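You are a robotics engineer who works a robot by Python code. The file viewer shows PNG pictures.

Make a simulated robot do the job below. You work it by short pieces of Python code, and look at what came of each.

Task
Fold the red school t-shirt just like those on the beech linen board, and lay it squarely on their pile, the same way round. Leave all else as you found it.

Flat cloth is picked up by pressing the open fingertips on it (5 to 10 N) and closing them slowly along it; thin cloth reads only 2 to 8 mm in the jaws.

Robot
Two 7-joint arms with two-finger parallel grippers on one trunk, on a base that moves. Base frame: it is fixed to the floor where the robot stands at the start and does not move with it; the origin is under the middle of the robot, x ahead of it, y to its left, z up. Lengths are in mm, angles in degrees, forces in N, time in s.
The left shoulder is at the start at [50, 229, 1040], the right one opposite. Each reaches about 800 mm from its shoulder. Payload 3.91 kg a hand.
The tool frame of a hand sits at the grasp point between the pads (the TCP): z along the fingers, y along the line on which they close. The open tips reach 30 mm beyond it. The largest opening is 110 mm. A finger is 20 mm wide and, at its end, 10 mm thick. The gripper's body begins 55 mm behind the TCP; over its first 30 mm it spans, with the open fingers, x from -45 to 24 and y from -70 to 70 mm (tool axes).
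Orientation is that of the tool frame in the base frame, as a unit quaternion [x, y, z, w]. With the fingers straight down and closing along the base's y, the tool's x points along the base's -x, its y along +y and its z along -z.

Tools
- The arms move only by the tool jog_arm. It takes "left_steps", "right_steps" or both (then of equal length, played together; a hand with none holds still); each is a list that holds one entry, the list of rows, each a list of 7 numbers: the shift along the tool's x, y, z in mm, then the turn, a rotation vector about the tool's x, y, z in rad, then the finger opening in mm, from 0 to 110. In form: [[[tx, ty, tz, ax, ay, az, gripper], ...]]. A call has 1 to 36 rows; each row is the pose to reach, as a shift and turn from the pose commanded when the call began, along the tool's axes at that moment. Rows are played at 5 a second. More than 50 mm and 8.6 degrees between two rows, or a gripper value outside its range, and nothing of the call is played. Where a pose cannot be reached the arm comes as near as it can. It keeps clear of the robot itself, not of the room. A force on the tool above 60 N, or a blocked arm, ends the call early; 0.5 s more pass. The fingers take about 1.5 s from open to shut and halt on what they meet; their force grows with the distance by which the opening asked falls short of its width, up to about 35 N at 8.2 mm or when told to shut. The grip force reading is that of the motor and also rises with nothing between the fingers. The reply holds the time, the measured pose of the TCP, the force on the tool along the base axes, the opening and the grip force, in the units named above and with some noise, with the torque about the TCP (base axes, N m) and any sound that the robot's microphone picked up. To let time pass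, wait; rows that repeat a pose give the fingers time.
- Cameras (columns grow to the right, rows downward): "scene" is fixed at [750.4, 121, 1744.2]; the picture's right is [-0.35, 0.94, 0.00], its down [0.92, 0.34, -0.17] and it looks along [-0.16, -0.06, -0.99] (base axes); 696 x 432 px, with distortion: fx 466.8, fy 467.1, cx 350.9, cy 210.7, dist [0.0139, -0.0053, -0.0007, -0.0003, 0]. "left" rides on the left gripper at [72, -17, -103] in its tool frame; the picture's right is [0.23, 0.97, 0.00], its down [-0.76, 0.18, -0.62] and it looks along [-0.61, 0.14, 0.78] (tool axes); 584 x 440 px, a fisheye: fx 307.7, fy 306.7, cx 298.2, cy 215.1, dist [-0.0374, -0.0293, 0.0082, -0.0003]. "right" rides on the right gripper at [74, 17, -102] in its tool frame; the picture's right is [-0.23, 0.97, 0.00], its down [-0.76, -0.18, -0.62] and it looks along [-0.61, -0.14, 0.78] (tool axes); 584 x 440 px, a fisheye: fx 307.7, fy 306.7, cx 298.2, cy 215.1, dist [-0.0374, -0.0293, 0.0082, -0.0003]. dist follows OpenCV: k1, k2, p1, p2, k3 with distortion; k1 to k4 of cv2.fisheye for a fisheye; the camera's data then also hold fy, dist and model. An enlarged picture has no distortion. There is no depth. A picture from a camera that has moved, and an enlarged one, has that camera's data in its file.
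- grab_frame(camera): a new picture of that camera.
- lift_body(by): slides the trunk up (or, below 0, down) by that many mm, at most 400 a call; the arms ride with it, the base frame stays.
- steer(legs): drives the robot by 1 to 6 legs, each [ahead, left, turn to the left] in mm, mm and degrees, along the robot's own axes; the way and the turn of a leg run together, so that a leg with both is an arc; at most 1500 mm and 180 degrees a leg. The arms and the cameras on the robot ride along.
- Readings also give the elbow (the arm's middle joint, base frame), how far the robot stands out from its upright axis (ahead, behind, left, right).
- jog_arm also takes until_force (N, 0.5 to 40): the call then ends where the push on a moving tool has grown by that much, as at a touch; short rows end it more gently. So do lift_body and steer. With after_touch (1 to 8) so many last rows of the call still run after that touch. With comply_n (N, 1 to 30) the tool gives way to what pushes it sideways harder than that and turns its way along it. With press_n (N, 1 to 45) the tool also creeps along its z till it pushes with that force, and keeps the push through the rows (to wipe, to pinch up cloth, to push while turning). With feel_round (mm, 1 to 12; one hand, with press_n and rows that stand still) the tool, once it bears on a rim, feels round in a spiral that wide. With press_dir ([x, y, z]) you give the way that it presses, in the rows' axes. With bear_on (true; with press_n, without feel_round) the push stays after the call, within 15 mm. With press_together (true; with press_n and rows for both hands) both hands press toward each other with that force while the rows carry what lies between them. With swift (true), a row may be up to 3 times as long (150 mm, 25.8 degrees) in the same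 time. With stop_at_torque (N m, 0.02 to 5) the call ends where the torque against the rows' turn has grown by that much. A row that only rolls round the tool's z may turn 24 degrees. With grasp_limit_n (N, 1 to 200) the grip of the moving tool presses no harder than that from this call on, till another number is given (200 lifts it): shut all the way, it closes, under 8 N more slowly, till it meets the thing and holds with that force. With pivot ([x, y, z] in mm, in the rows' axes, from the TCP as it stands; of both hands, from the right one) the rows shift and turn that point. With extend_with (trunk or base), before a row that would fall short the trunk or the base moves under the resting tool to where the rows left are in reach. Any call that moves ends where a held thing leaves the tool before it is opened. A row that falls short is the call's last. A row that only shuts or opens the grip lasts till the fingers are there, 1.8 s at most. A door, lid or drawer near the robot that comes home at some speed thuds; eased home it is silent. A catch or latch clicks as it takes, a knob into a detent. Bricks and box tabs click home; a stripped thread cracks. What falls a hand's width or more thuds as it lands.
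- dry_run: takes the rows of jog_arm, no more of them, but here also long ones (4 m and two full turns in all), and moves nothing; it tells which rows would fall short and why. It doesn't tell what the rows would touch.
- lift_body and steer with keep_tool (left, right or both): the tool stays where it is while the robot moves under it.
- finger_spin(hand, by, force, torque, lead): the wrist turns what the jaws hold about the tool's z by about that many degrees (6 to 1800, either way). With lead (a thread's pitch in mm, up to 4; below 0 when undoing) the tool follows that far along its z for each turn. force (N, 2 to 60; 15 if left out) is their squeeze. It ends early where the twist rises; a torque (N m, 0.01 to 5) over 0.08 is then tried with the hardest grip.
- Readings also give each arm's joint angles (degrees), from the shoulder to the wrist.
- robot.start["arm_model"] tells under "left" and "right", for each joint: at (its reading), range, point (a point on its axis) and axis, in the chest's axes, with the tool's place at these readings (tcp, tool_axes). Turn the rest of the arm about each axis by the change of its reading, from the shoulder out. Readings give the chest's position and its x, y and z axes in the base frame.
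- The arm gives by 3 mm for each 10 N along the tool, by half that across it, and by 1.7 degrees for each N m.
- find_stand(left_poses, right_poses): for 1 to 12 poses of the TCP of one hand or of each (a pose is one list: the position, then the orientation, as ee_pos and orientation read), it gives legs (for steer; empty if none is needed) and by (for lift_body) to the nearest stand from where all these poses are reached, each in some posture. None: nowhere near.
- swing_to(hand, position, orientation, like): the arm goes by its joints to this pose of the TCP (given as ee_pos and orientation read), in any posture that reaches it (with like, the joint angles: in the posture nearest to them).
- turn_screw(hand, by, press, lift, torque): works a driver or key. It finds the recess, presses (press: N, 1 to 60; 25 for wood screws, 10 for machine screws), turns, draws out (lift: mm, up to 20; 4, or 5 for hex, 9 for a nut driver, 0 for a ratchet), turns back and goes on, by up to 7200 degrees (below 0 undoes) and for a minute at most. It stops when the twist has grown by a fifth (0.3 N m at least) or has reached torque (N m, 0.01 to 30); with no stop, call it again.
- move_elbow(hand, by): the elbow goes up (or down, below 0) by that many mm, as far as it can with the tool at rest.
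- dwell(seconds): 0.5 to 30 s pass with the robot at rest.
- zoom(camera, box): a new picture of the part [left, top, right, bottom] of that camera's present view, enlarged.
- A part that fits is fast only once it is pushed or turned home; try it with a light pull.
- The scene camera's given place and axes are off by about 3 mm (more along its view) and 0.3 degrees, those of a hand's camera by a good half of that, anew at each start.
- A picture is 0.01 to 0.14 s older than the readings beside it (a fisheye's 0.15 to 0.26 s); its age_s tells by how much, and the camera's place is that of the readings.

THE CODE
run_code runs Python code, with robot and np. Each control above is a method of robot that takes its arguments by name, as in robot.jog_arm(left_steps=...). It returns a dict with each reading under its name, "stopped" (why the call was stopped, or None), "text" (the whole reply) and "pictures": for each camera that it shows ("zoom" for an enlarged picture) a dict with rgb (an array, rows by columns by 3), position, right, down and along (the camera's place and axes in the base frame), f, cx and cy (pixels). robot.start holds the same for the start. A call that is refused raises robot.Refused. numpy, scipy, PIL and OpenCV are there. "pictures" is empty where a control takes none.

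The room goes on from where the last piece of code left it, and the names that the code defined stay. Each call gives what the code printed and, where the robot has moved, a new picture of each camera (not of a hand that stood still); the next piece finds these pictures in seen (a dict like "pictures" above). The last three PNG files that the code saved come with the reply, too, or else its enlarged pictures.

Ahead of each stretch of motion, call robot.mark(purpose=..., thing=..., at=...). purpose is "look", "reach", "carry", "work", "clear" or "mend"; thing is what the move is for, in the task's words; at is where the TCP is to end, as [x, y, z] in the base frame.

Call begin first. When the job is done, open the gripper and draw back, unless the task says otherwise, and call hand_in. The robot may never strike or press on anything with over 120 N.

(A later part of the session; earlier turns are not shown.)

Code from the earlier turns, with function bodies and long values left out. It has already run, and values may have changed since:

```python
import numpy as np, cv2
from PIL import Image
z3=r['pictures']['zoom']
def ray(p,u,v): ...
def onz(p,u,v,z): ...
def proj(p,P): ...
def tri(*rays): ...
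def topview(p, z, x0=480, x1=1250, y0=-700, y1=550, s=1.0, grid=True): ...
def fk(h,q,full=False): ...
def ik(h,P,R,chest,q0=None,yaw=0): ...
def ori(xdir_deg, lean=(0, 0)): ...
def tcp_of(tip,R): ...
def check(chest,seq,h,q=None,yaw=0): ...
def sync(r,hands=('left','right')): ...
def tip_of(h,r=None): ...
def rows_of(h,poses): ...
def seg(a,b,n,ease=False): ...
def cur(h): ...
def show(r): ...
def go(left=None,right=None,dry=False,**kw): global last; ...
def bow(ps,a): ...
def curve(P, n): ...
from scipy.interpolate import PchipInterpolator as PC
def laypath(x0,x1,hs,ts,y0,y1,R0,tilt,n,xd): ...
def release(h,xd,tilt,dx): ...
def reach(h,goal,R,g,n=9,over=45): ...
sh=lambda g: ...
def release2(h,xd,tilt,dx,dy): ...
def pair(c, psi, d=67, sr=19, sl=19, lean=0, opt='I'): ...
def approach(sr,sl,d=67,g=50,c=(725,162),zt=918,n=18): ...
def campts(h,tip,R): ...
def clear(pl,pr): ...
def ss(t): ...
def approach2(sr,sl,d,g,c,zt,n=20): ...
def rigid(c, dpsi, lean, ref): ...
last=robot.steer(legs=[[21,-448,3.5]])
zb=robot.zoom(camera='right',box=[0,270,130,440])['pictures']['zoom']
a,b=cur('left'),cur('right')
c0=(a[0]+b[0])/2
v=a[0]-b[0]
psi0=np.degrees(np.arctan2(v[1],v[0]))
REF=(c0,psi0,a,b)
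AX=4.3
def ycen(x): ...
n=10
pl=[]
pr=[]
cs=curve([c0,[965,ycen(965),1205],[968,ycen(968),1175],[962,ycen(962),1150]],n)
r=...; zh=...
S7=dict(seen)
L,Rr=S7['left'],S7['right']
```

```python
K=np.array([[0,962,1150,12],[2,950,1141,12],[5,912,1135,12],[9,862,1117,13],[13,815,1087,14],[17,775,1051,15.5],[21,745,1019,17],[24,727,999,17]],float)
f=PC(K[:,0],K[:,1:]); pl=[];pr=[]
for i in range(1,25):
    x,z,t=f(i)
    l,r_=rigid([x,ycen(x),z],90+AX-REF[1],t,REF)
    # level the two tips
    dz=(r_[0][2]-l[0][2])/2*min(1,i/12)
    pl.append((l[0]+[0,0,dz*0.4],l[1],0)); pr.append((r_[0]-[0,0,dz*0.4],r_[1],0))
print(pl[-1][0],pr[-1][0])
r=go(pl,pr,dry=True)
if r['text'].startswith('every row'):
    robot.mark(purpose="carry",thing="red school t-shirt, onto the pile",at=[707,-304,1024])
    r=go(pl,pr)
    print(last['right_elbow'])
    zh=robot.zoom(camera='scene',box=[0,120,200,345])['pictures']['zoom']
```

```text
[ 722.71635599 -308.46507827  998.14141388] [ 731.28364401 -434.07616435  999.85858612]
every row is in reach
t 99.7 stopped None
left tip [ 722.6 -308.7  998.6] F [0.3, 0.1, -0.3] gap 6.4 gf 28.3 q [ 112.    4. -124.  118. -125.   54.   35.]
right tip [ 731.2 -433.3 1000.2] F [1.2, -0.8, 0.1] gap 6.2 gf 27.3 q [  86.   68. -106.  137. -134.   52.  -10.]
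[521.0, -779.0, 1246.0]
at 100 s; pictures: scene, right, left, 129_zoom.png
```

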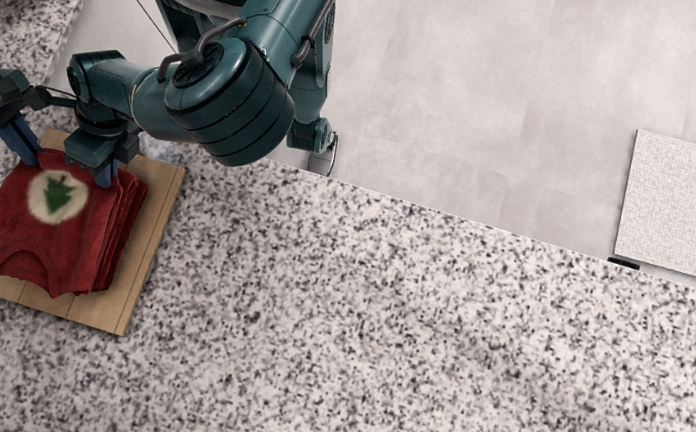

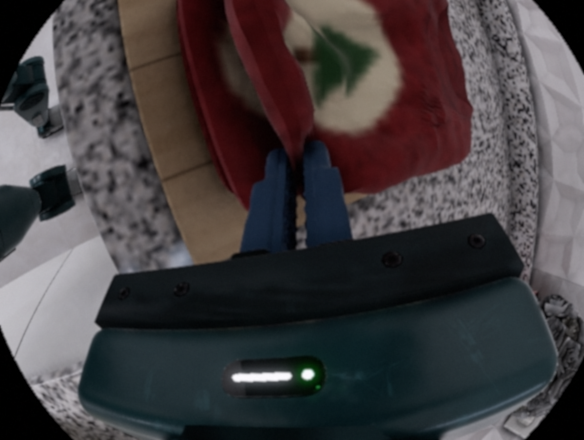

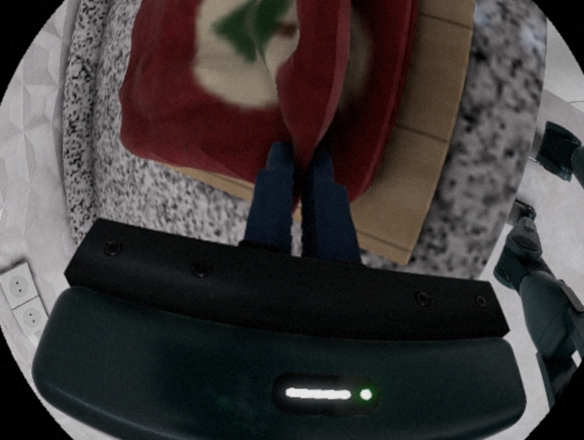

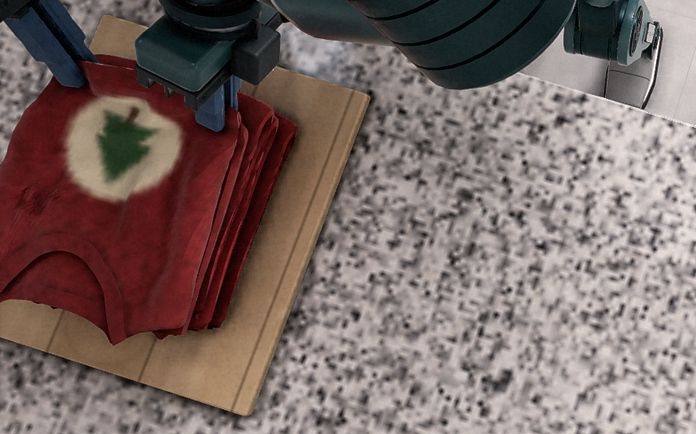

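```python
S8=dict(seen); L,Rr=S8['left'],S8['right']
pile_px=[(361,112),(262,390),(198,406),(135,365),(50,361),(4,305),(118,38),(240,58)]
PILE=np.array([onz(z3,u,v,972) for u,v in pile_px]); print(PILE.round(0))
def overlay(p,z,x0=630,x1=980,y0=-530,y1=-200,s=1.6):
    im=topview(p,z,x0,x1,y0,y1,s)
    pp=np.array([[(y1-P[1])*s,(x1-P[0])*s] for P in PILE]).round().astype(np.int32)
    cv2.polylines(im,[pp],True,(255,255,255),1); return im
Image.fromarray(np.hstack([overlay(p,995) for p in (zh,L,Rr)])).save('tv.png')
print('print',tri(ray(zh,132,108),ray(L,285,29),ray(Rr,303,53)))
print('tree tip',tri(ray(zh,112,180),ray(Rr,377,57)))
print('shoulder L',tri(ray(zh,183,328),ray(L,122,145)))
r=robot.zoom(camera='scene',box=[30,150,170,310])
Image.fromarray(r['pictures']['zoom']['rgb']).save('b.png')
```

```text
[[ 705. -285.  972.]
 [ 892. -267.  972.]
 [ 916. -301.  972.]
 [ 906. -350.  972.]
 [ 923. -402.  972.]
 [ 901. -447.  972.]
 [ 716. -458.  972.]
 [ 700. -376.  972.]]
print (array([ 743.66410638, -376.24606353, 1007.72576673]), [1.6733181620966167, 2.917105559950257, 1.4367683089566459])
tree tip (array([ 806.41765167, -378.44624365,  990.84412548]), [0.7802130944559288, 0.7802130944558701])
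shoulder L (array([ 896.79276062, -267.78133578,  993.01878235]), [1.267515716475848, 1.267515716475798])
at 100 s; pictures: tv.png, b.png
```

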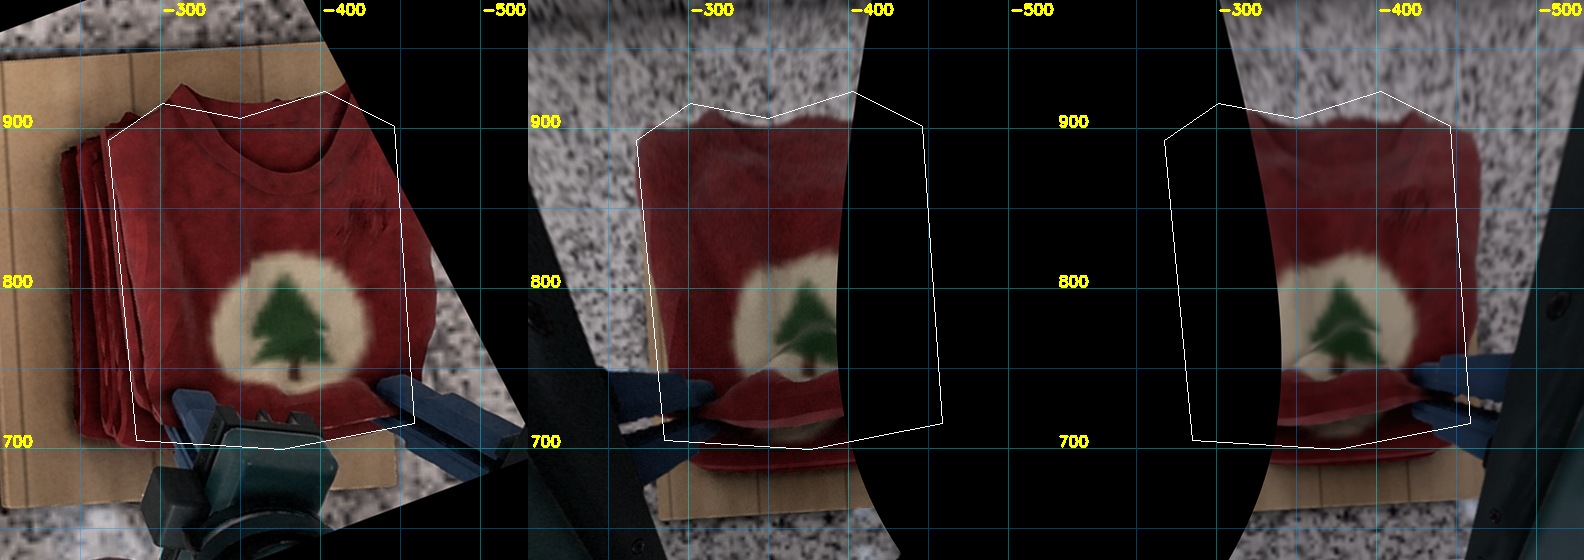

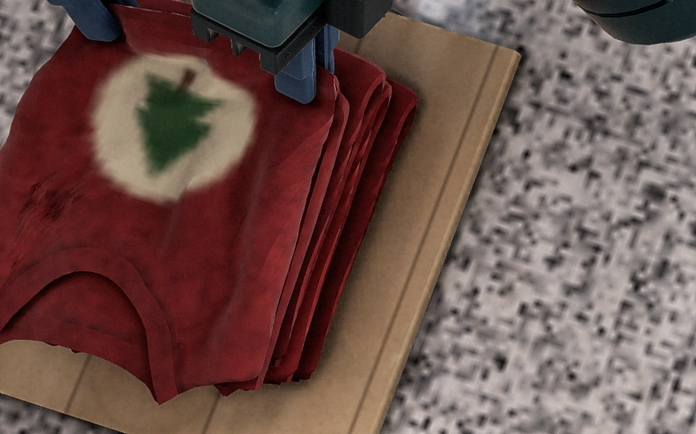

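```python
sync(last)
a,b=cur('left'),cur('right')
c0=(a[0]+b[0])/2; v=a[0]-b[0]; psi0=np.degrees(np.arctan2(v[1],v[0])); REF=(c0,psi0,a,b)
ax=v/np.linalg.norm(v)
st=[([-3,2,-2],0,0,0),([-7,4,-4],0,0,0),([-7,4,-4],0,0,0)]
def mk(st):
    pl=[];pr=[]
    for d,ln,sp,g in st:
        l,r_=rigid(c0+np.array(d),0,ln,REF); pl.append((l[0]+ax*sp,l[1],g)); pr.append((r_[0]-ax*sp,r_[1],g))
    return pl,pr
pl,pr=mk(st)
st2=[([-7,4,-1],0,0,28),([-13,4,6],-3,2,32),([-21,3,18],-7,6,36),([-25,3,36],-13,12,42),([-25,3,60],-19,22,50),([-23,3,88],-25,36,60),([-23,3,115],-30,52,70)]
ql,qr=mk(st2)
r=go(pl+ql,pr+qr,dry=True)
if r['text'].startswith('every row'):
    robot.mark(purpose="carry",thing="red school t-shirt, square on the pile",at=[700,-300,1020])
    r=go(pl,pr)
    robot.mark(purpose="clear",thing="red school t-shirt",at=[698,-247,1143])
    r=go(ql,qr)
    zh=robot.zoom(camera='scene',box=[0,120,200,345])['pictures']['zoom']
```

```text
every row is in reach
t 101.2 stopped None
left tip [ 716.  -305.   994.5] F [0.6, -0.1, -0.1] gap 6.4 gf 28.1 q [ 112.    4. -125.  119. -127.   55.   37.]
right tip [ 724.1 -429.8  995.2] F [1.3, -0.9, 0.1] gap 6.2 gf 27.2 q [  85.   68. -106.  138. -137.   53.   -8.]
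t 103.2 stopped None
left tip [ 694.8 -254.8 1113.6] F [0.0, -0.1, -0.2] gap 69.5 gf 0.1 q [ 120.   24. -110.  111.  -65.   61.  -14.]
right tip [ 712.2 -482.9 1115.5] F [0.6, 0.0, -0.3] gap 70.2 gf 0.1 q [106.  68. -96. 120. -72.  80. -37.]
at 103 s; pictures: scene, right, left, 135_zoom.png
```

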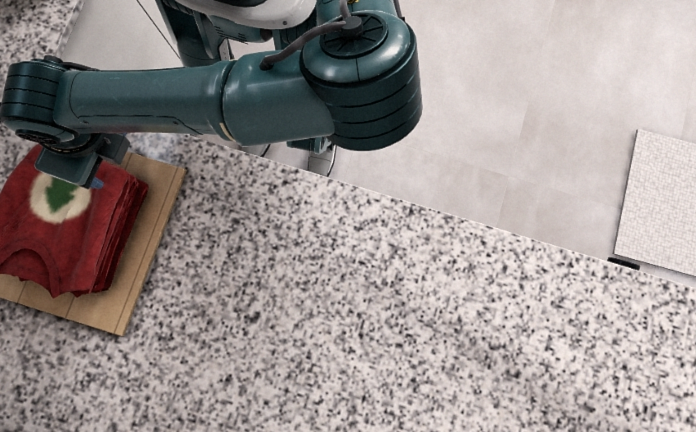

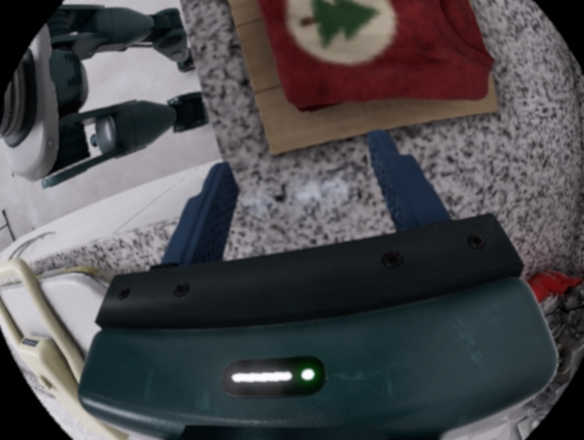

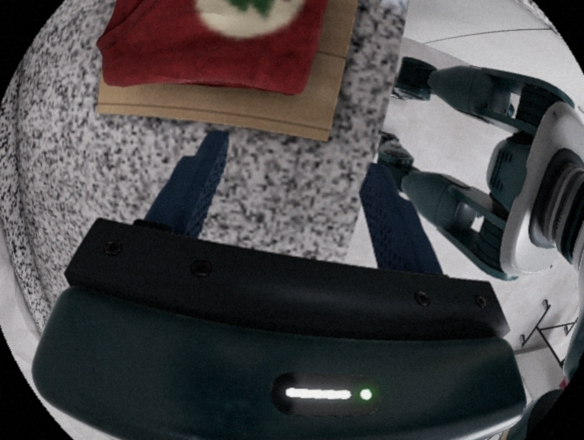

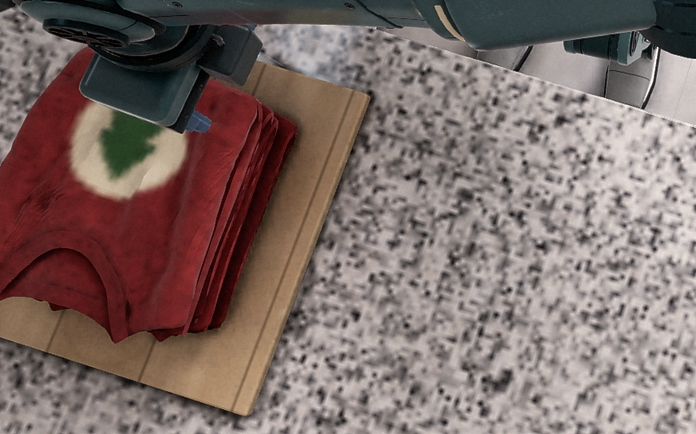

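```python
S9=dict(seen)
sync(last)
a,b=cur('left'),cur('right')
pl=seg(a,(np.array([590,-160,1150.]),a[1],80),8,True)
pr=seg(b,(np.array([650,-470,1170.]),b[1],80),8,True)
r=go(pl,pr,dry=True)
if r['text'].startswith('every row'):
    robot.mark(purpose="clear",thing="red school t-shirt",at=[589,-153,1179])
    r=go(pl,pr); print(last['right_elbow'])
zh=robot.zoom(camera='scene',box=[0,135,160,305])['pictures']['zoom']
Image.fromarray(np.hstack([z3['rgb'],zh['rgb']])).save('a.png')
Image.fromarray(np.hstack([overlay(p,992) for p in (zh,S9['left'],S9['right'])])).save('tv.png')
```

```text
every row is in reach
t 105.3 stopped None
left tip [ 589.9 -159.7 1149.7] F [0.2, 0.1, 0.0] gap 79.6 gf 0.1 q [ 132.   48. -109.  136.  -60.   67.  -11.]
right tip [ 650.3 -469.4 1170.1] F [0.7, -0.3, 0.1] gap 80.0 gf 0.1 q [114.  71. -89. 129. -63.  87. -27.]
[500.0, -786.0, 1307.9]
at 105 s; pictures: scene, right, left, a.png, tv.png
```

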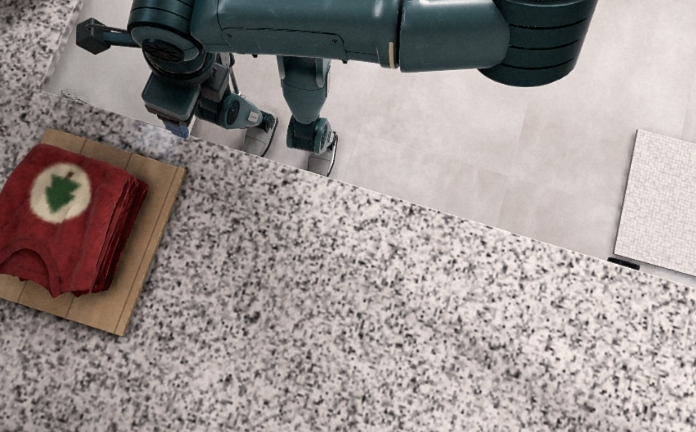

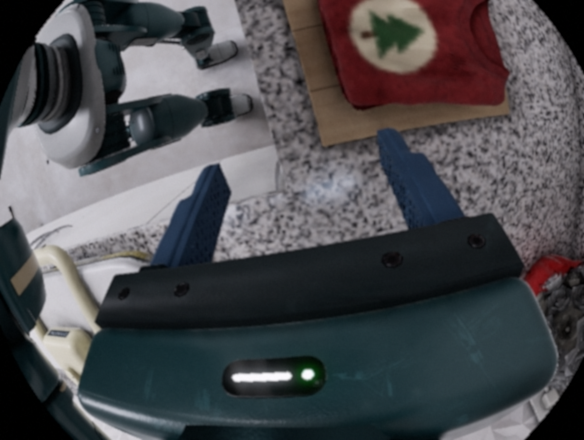

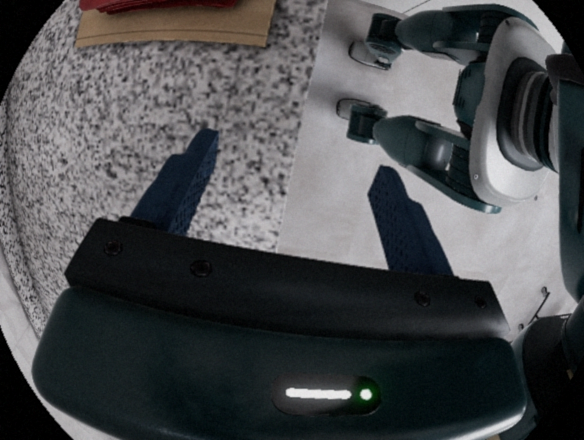

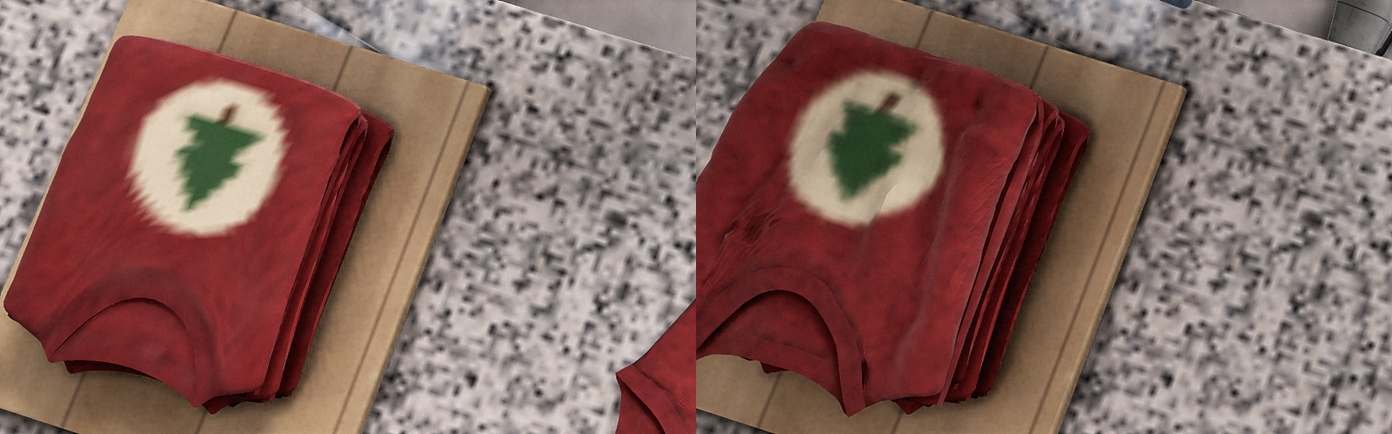

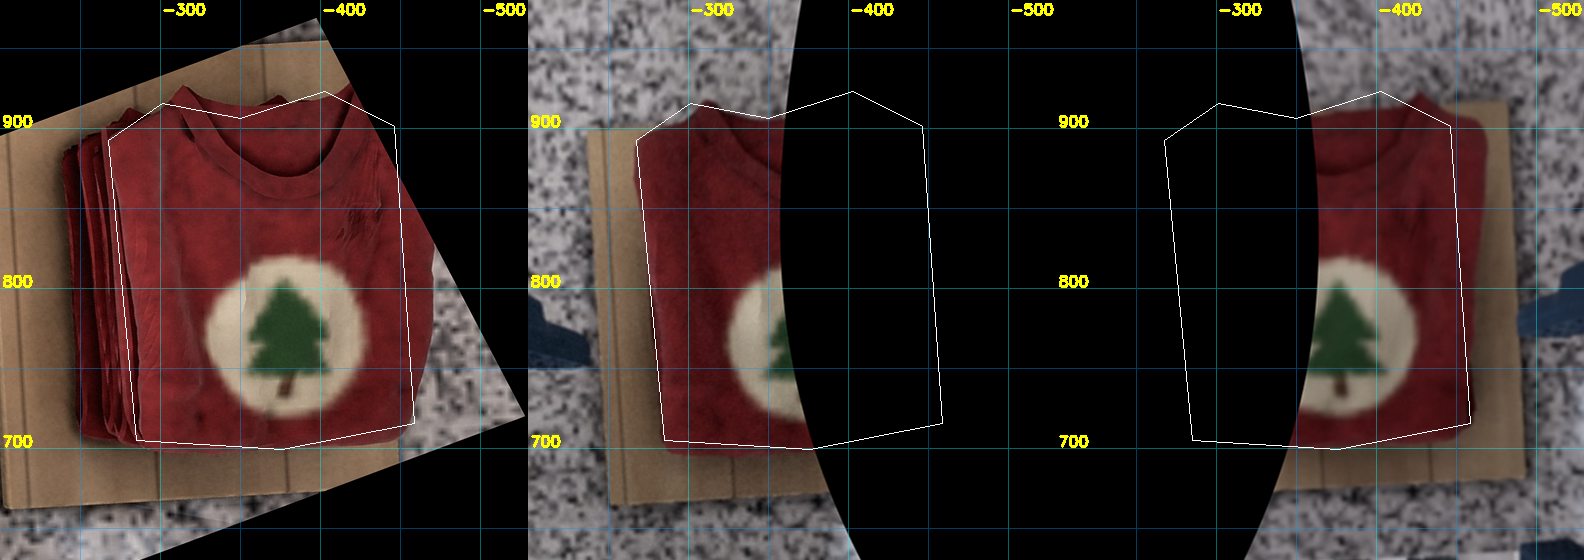

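```python
S10=dict(seen)
zR=robot.zoom(camera='right',box=[300,0,530,150])['pictures']['zoom']
zs=robot.zoom(camera='scene',box=[55,160,165,305])['pictures']['zoom']
zL=robot.zoom(camera='left',box=[60,0,280,60])['pictures']['zoom']
for n,a,b in [('shoulder R',(493,96),(506,97)),('collar tip R',(494,59),(509,74)),('fold corner R',(288,98),(347,96))]:
    print(n,tri(ray(S9['right'],*a),ray(S10['right'],*b)))
print(tri(ray(S9['right'],300,23),ray(zh,194,96)), tri(ray(S10['right'],361,35),ray(zh,194,96)))
```

```text
shoulder R (array([ 955.94041566, -464.9903448 ,  930.08931088]), [4.477131575560396, 4.477131575560584])
collar tip R (array([ 929.12126763, -425.63219292,  982.82392254]), [0.6314670084035985, 0.6314670084034368])
fold corner R (array([ 705.83822464, -443.43674903,  961.94581375]), [1.968429131096089, 1.9684291310961468])
(array([ 733.06849189, -378.87875438,  993.34824458]), [1.2102198906944512, 1.2102198906945425]) (array([ 732.33018331, -376.51931067,  995.86951077]), [2.1049369497982684, 2.104936949798571])
at 105 s; pictures: 141_zoom.png, 142_zoom.png, 143_zoom.png
```

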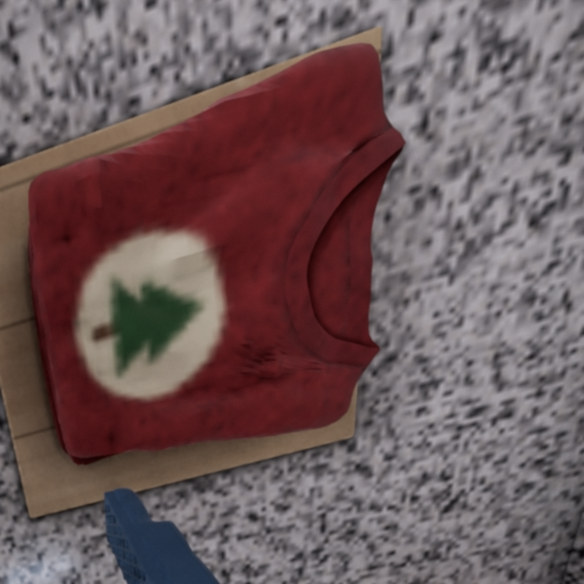

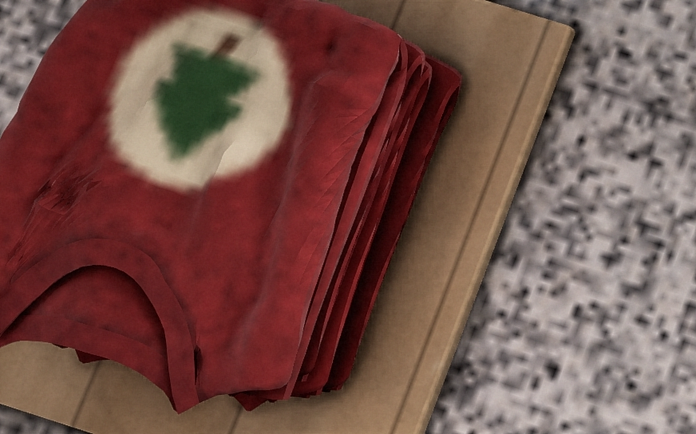

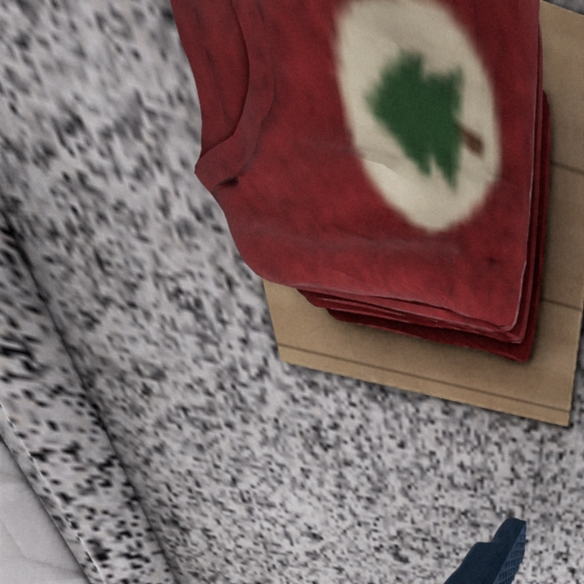

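```python
out=[(33,180),(150,135),(310,55),(372,45),(404,143),(372,245),(379,350),(343,417),(200,440),(72,457),(38,340)]
O=np.array([onz(zR,u,v,990) for u,v in out])[:,:2]
for n,P in (('mine',O),('pile',PILE[:,:2])):
    rc=cv2.minAreaRect(P.astype(np.float32)); M=cv2.moments(P.astype(np.float32))
    print(n,np.round(rc[0]),np.round(rc[1]),round(rc[2],1),'centroid',round(M['m10']/M['m00']),round(M['m01']/M['m00']),'area',round(M['m00']))
Image.fromarray(np.hstack([overlay(zR,990,s=2),overlay(zL,990,s=2)])).save('tv.png')
```

```text
mine [ 809. -366.] [230. 197.] 0.7 centroid 811 -368 area 39295
pile [ 809. -363.] [221. 179.] 4.3 centroid 809 -364 area 36563
at 105 s; pictures: tv.png
```

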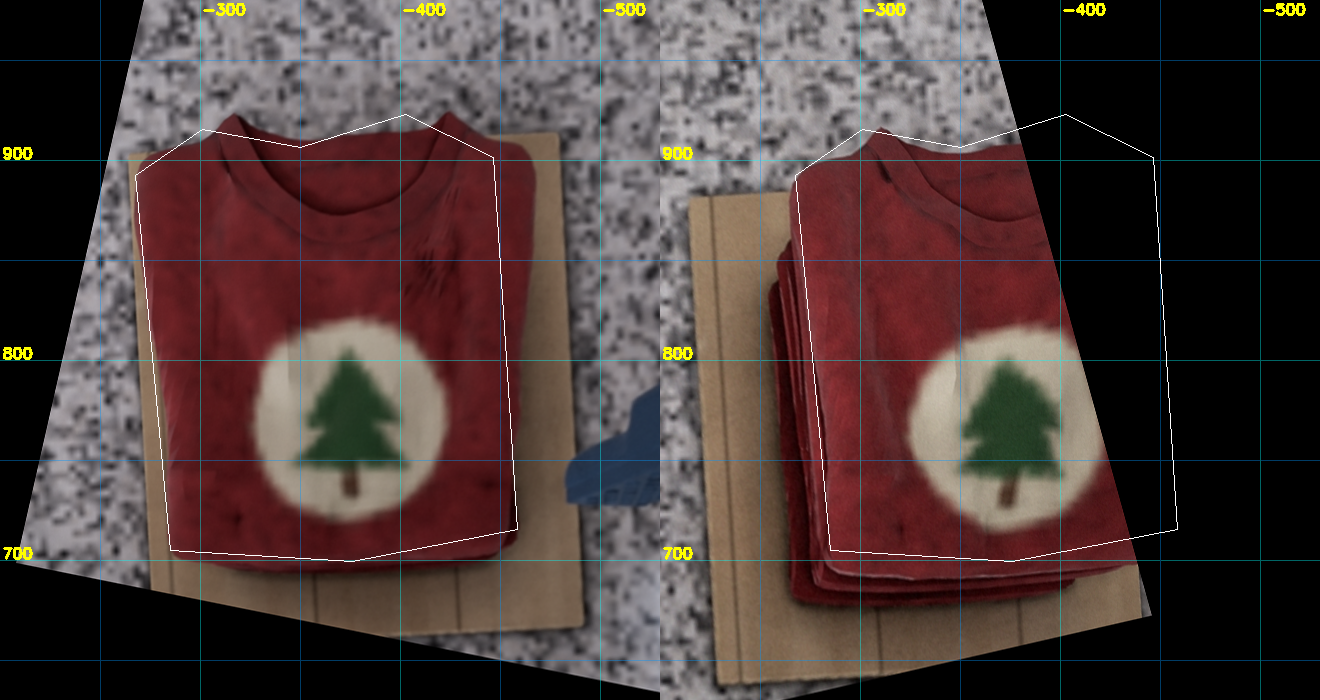

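Request:
hand_in()

```text
Handed in.
```

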